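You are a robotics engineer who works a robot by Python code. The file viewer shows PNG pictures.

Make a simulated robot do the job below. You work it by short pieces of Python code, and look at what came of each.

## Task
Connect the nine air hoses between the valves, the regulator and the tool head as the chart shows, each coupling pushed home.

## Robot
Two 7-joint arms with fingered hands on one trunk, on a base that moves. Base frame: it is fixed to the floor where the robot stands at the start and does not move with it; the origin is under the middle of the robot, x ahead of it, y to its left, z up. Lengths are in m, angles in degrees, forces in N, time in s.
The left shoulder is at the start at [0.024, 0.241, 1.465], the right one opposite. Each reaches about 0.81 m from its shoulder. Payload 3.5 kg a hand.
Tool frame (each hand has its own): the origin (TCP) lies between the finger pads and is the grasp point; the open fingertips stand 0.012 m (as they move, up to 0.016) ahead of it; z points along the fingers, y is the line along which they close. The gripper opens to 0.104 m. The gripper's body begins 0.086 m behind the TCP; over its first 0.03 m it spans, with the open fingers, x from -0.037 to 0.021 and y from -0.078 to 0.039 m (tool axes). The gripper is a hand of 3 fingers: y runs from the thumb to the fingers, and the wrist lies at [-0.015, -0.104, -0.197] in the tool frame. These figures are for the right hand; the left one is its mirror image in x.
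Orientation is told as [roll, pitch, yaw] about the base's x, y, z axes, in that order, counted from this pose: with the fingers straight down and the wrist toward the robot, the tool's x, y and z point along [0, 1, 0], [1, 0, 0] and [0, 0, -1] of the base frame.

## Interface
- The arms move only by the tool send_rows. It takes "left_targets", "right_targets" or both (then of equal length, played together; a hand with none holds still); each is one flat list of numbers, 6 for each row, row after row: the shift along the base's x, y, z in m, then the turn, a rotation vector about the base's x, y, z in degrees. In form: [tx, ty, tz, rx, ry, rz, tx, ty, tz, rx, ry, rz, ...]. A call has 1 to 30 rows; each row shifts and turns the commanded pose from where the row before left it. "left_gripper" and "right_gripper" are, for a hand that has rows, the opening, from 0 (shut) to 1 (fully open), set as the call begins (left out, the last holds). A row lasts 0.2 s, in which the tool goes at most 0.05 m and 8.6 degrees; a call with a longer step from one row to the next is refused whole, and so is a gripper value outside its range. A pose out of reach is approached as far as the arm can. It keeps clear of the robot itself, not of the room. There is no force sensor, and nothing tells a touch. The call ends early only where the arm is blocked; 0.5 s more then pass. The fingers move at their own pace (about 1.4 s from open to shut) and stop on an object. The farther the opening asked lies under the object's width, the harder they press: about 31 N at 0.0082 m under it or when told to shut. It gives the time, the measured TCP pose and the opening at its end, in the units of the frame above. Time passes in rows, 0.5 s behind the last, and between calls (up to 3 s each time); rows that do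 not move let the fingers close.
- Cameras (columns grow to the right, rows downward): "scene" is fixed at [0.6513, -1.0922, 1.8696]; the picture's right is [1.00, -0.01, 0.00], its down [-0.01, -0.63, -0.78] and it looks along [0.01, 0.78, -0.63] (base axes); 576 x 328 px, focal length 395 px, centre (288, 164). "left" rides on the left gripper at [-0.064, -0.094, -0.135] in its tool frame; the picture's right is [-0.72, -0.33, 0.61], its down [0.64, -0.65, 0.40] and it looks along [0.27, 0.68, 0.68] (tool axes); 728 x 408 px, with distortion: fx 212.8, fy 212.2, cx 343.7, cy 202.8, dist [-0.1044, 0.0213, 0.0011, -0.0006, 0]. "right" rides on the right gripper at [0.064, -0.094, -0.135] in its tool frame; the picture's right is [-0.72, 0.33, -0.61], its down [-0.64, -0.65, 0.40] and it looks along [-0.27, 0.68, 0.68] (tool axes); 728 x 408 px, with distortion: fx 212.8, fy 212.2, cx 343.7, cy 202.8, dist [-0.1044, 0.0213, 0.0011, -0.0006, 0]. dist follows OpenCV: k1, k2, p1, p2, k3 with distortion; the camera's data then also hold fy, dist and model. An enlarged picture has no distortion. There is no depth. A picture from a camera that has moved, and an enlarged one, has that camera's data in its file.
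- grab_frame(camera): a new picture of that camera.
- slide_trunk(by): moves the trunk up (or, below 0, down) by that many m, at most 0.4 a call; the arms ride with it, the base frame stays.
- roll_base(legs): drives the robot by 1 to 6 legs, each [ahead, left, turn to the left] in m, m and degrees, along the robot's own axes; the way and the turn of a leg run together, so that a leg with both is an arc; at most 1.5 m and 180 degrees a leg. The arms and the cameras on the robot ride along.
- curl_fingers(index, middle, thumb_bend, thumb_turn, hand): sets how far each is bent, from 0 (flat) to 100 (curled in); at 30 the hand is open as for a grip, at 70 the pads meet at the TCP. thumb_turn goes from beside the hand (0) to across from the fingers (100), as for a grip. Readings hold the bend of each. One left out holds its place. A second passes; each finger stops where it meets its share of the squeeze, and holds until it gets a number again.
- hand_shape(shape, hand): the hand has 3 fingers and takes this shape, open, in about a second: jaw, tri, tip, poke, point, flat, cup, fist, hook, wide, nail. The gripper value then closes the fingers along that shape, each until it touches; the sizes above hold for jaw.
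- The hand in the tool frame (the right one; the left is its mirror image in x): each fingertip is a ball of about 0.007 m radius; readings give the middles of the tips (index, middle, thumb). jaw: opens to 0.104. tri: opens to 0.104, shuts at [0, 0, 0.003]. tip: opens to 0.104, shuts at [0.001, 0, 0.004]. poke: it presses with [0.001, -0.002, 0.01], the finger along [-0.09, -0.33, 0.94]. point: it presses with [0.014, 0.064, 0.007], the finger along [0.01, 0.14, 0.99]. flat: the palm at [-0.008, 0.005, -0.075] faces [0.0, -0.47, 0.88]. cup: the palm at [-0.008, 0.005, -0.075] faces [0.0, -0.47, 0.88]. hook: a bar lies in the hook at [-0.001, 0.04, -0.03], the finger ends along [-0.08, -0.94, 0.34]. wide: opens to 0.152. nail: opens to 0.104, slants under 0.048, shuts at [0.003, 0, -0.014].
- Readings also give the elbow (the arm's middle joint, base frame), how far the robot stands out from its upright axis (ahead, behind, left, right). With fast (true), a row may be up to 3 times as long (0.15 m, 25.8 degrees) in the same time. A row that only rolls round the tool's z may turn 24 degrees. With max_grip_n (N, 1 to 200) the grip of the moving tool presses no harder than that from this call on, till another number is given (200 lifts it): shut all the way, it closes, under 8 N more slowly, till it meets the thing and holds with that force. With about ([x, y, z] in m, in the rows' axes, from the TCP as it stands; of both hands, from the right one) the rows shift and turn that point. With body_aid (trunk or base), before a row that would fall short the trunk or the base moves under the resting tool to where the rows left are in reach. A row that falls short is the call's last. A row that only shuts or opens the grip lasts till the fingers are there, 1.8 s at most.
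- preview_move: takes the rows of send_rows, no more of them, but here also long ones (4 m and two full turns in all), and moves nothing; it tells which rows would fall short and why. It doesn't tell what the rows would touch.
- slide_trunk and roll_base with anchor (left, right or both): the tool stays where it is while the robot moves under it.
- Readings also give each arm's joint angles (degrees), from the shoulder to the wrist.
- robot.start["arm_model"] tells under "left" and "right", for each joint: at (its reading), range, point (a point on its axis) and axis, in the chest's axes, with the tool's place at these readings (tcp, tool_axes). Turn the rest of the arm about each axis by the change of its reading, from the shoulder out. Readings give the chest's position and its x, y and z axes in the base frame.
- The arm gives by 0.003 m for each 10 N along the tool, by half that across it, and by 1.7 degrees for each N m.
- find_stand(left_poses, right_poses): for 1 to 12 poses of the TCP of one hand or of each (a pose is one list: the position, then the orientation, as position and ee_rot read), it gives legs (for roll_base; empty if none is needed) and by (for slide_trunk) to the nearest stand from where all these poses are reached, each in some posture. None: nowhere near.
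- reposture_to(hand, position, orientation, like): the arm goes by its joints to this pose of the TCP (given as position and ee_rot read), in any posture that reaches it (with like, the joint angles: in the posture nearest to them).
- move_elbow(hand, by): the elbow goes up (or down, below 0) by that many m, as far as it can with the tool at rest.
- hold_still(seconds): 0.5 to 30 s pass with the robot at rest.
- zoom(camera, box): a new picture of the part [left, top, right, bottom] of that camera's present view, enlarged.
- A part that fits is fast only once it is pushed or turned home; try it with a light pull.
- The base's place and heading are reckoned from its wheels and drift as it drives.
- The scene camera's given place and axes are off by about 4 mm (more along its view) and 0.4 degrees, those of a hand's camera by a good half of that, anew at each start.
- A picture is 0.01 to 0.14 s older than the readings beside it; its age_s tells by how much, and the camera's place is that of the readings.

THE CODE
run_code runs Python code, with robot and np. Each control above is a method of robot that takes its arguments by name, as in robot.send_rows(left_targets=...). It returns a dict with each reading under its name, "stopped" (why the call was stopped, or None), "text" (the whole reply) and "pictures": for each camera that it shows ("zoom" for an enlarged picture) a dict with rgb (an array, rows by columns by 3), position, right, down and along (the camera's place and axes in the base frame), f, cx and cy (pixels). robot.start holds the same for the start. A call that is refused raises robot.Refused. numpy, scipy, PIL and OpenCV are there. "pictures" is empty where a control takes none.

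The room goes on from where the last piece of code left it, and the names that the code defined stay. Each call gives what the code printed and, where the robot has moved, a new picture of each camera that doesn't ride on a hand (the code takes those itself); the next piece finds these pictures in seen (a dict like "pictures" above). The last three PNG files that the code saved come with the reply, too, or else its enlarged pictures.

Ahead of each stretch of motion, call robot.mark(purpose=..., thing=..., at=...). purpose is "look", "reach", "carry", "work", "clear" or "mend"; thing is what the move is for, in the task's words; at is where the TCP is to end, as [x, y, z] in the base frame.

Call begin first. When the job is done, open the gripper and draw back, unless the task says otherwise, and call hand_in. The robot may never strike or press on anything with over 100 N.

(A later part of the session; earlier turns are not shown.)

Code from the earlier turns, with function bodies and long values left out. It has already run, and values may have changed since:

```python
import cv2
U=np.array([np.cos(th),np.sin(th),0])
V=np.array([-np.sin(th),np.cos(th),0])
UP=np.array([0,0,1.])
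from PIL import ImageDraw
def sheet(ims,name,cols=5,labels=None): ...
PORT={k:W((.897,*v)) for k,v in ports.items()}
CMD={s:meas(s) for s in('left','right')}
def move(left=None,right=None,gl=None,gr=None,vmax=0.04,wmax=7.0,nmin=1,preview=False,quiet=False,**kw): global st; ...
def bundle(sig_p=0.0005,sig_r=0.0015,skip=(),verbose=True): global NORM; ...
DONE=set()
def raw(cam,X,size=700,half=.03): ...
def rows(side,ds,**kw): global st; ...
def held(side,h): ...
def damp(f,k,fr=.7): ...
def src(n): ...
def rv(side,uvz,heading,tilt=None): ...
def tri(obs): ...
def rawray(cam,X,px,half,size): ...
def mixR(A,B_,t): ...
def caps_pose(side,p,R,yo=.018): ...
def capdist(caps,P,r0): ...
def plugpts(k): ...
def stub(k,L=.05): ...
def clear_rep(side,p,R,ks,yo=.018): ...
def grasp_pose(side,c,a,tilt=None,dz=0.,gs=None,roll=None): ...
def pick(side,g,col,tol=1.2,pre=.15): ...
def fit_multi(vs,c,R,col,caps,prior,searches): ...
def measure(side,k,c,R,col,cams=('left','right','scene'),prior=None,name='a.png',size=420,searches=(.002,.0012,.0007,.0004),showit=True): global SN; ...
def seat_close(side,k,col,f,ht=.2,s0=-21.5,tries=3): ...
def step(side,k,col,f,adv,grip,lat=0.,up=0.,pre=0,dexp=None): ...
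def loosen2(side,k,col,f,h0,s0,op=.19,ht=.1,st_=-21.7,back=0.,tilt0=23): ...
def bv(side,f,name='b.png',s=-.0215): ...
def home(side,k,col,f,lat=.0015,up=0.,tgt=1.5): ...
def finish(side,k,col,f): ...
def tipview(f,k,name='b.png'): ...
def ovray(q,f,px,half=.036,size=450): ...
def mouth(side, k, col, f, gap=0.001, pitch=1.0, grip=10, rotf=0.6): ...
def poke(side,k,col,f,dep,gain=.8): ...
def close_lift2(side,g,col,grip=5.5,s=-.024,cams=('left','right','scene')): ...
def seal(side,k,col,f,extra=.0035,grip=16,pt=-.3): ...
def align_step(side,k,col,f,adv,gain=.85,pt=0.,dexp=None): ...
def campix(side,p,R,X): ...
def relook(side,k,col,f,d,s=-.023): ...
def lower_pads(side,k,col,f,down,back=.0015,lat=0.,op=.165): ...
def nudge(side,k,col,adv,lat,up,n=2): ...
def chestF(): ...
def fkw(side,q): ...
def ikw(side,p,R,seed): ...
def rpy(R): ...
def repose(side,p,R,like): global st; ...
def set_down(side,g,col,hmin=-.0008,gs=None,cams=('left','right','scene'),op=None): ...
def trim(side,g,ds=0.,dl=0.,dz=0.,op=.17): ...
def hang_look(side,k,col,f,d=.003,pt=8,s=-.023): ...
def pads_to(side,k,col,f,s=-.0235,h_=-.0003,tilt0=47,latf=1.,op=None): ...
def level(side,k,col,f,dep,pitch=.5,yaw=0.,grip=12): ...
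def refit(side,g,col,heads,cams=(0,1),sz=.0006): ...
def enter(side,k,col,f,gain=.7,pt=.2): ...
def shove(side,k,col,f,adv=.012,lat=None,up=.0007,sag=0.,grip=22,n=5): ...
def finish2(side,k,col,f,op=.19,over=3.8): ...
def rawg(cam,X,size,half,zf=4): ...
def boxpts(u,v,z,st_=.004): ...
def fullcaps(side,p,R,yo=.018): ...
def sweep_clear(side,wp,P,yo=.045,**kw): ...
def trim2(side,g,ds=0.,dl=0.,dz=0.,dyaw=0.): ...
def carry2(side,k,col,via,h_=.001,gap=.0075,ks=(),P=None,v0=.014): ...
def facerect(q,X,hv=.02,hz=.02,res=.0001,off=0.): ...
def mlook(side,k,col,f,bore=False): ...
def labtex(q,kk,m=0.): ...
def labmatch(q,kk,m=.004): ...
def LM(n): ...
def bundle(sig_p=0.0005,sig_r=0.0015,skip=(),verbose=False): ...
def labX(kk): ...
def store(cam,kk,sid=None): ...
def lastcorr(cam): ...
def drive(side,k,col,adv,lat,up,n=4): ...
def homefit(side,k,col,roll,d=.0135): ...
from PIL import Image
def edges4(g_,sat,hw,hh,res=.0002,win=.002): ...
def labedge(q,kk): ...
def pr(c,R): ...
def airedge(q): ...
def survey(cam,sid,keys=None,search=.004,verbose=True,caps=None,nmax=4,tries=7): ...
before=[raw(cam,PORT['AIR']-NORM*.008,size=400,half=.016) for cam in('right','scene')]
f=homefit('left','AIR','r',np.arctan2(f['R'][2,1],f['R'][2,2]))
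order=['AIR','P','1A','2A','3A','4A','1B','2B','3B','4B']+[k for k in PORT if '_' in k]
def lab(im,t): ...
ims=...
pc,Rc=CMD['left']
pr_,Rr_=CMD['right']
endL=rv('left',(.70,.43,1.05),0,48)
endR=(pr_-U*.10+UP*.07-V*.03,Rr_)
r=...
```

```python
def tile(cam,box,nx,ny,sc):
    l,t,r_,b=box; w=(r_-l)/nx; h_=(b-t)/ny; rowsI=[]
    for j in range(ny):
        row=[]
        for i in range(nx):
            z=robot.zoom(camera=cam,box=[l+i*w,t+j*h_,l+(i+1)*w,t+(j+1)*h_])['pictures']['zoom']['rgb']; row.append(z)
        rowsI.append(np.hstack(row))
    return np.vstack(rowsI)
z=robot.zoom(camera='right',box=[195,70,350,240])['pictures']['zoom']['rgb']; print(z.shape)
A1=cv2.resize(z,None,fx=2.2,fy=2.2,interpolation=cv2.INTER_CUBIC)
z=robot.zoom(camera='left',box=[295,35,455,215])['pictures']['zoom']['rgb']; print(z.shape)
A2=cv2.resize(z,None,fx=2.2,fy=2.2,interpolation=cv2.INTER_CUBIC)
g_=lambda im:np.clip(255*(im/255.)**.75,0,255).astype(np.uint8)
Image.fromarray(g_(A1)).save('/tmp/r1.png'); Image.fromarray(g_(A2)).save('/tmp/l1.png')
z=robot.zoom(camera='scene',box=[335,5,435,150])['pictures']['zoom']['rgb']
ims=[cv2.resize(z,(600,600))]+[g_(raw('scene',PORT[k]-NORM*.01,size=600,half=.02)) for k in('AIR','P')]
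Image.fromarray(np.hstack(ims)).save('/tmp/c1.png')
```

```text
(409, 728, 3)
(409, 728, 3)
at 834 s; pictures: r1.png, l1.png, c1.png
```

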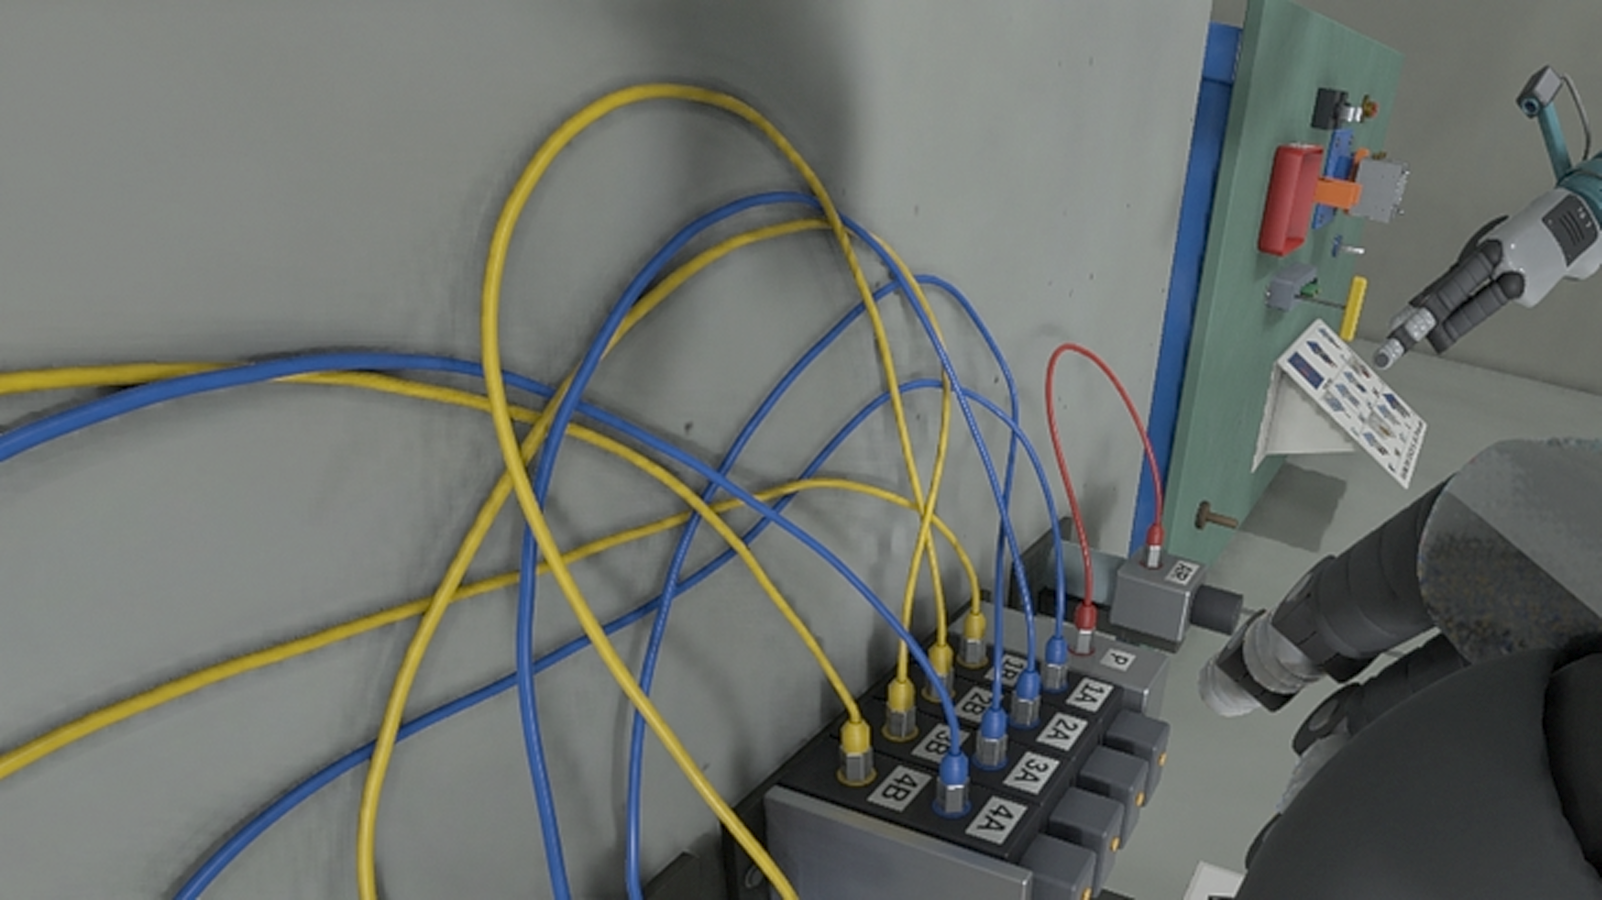

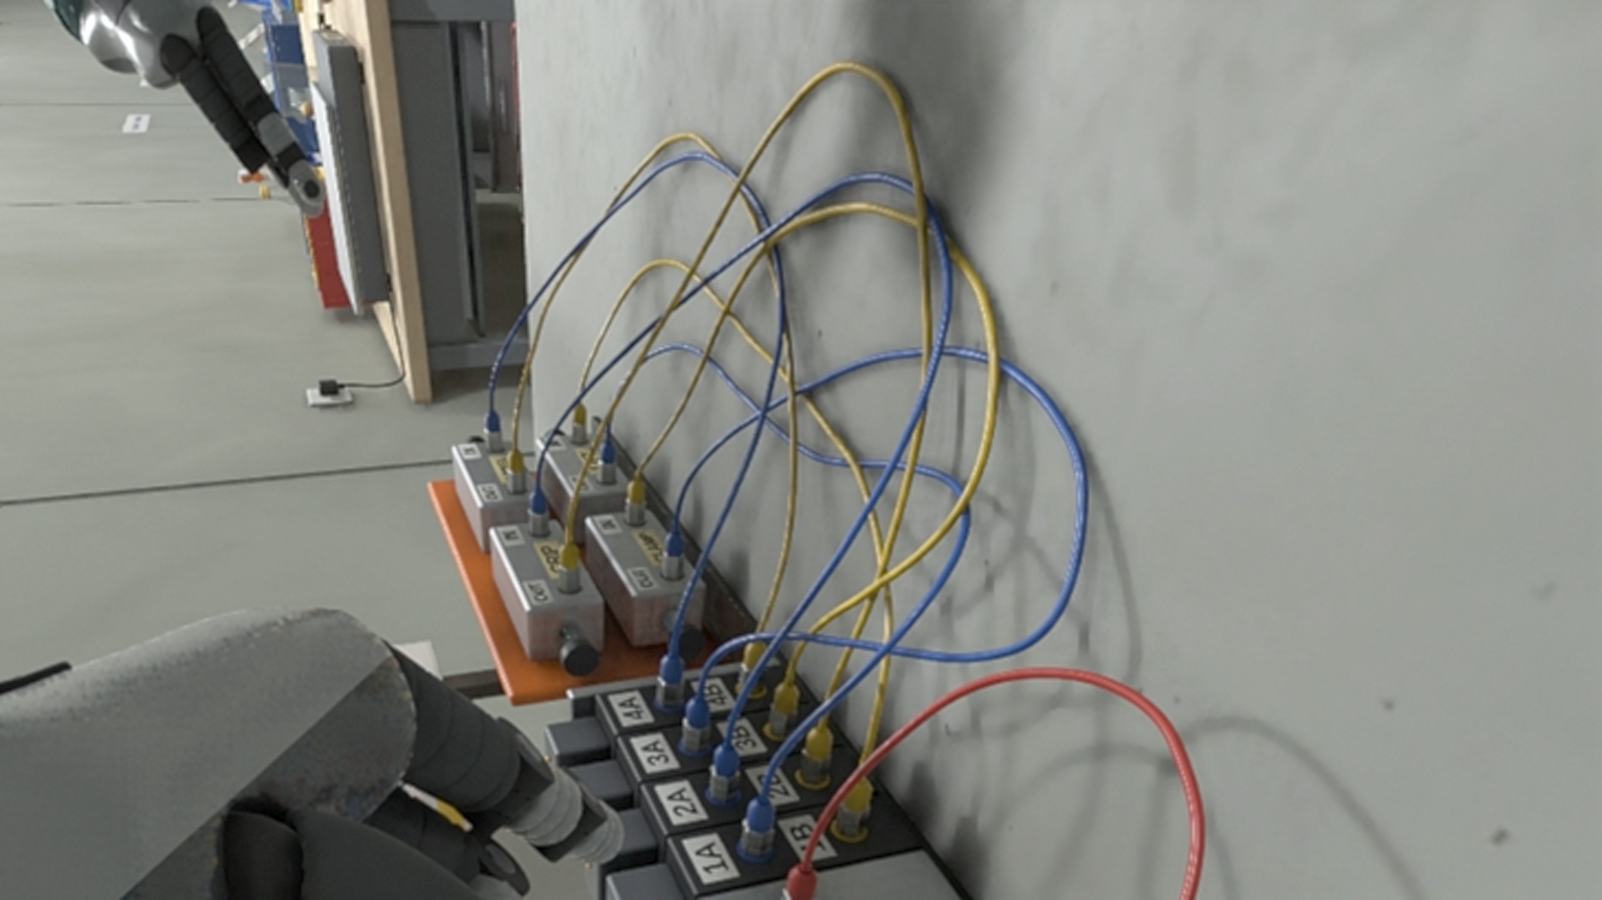

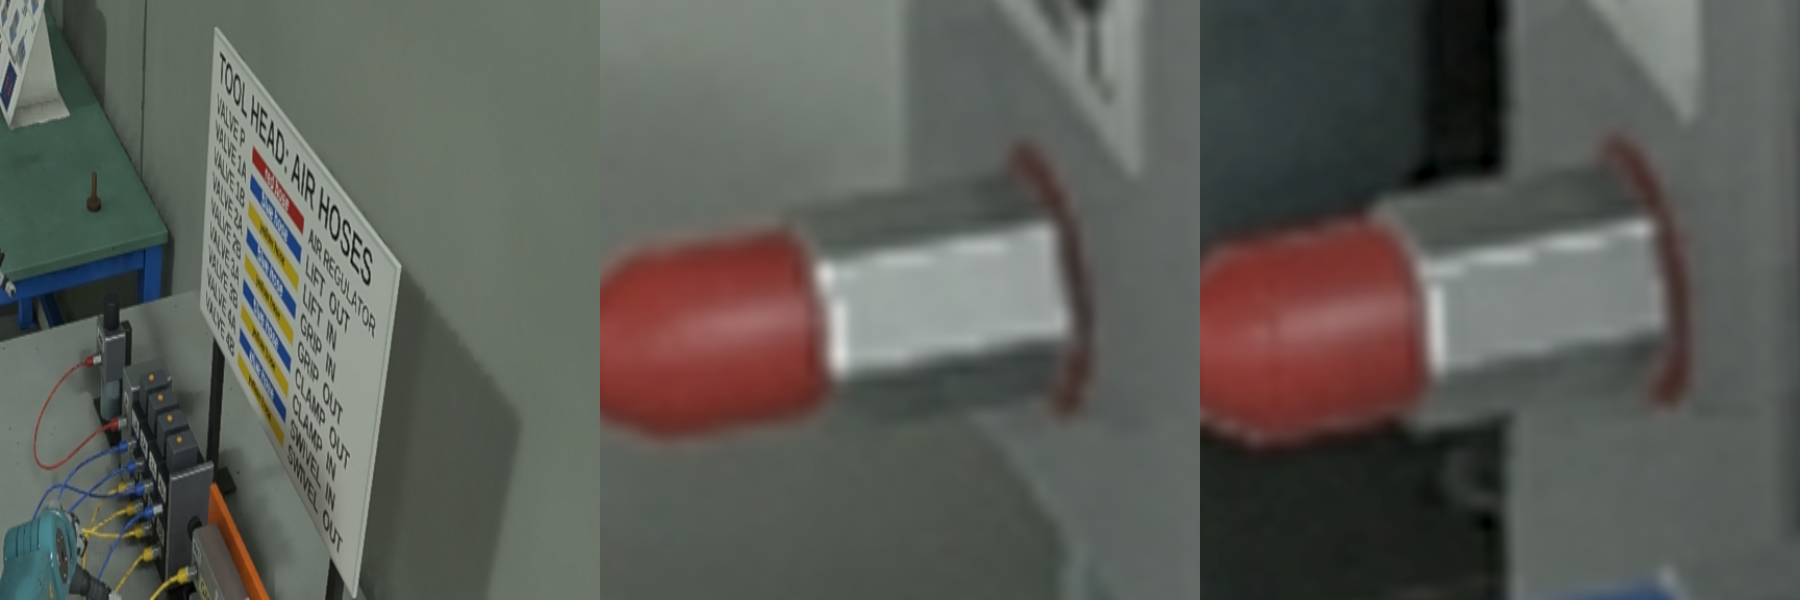

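Request:
hand_in()

```text
Handed in.
```

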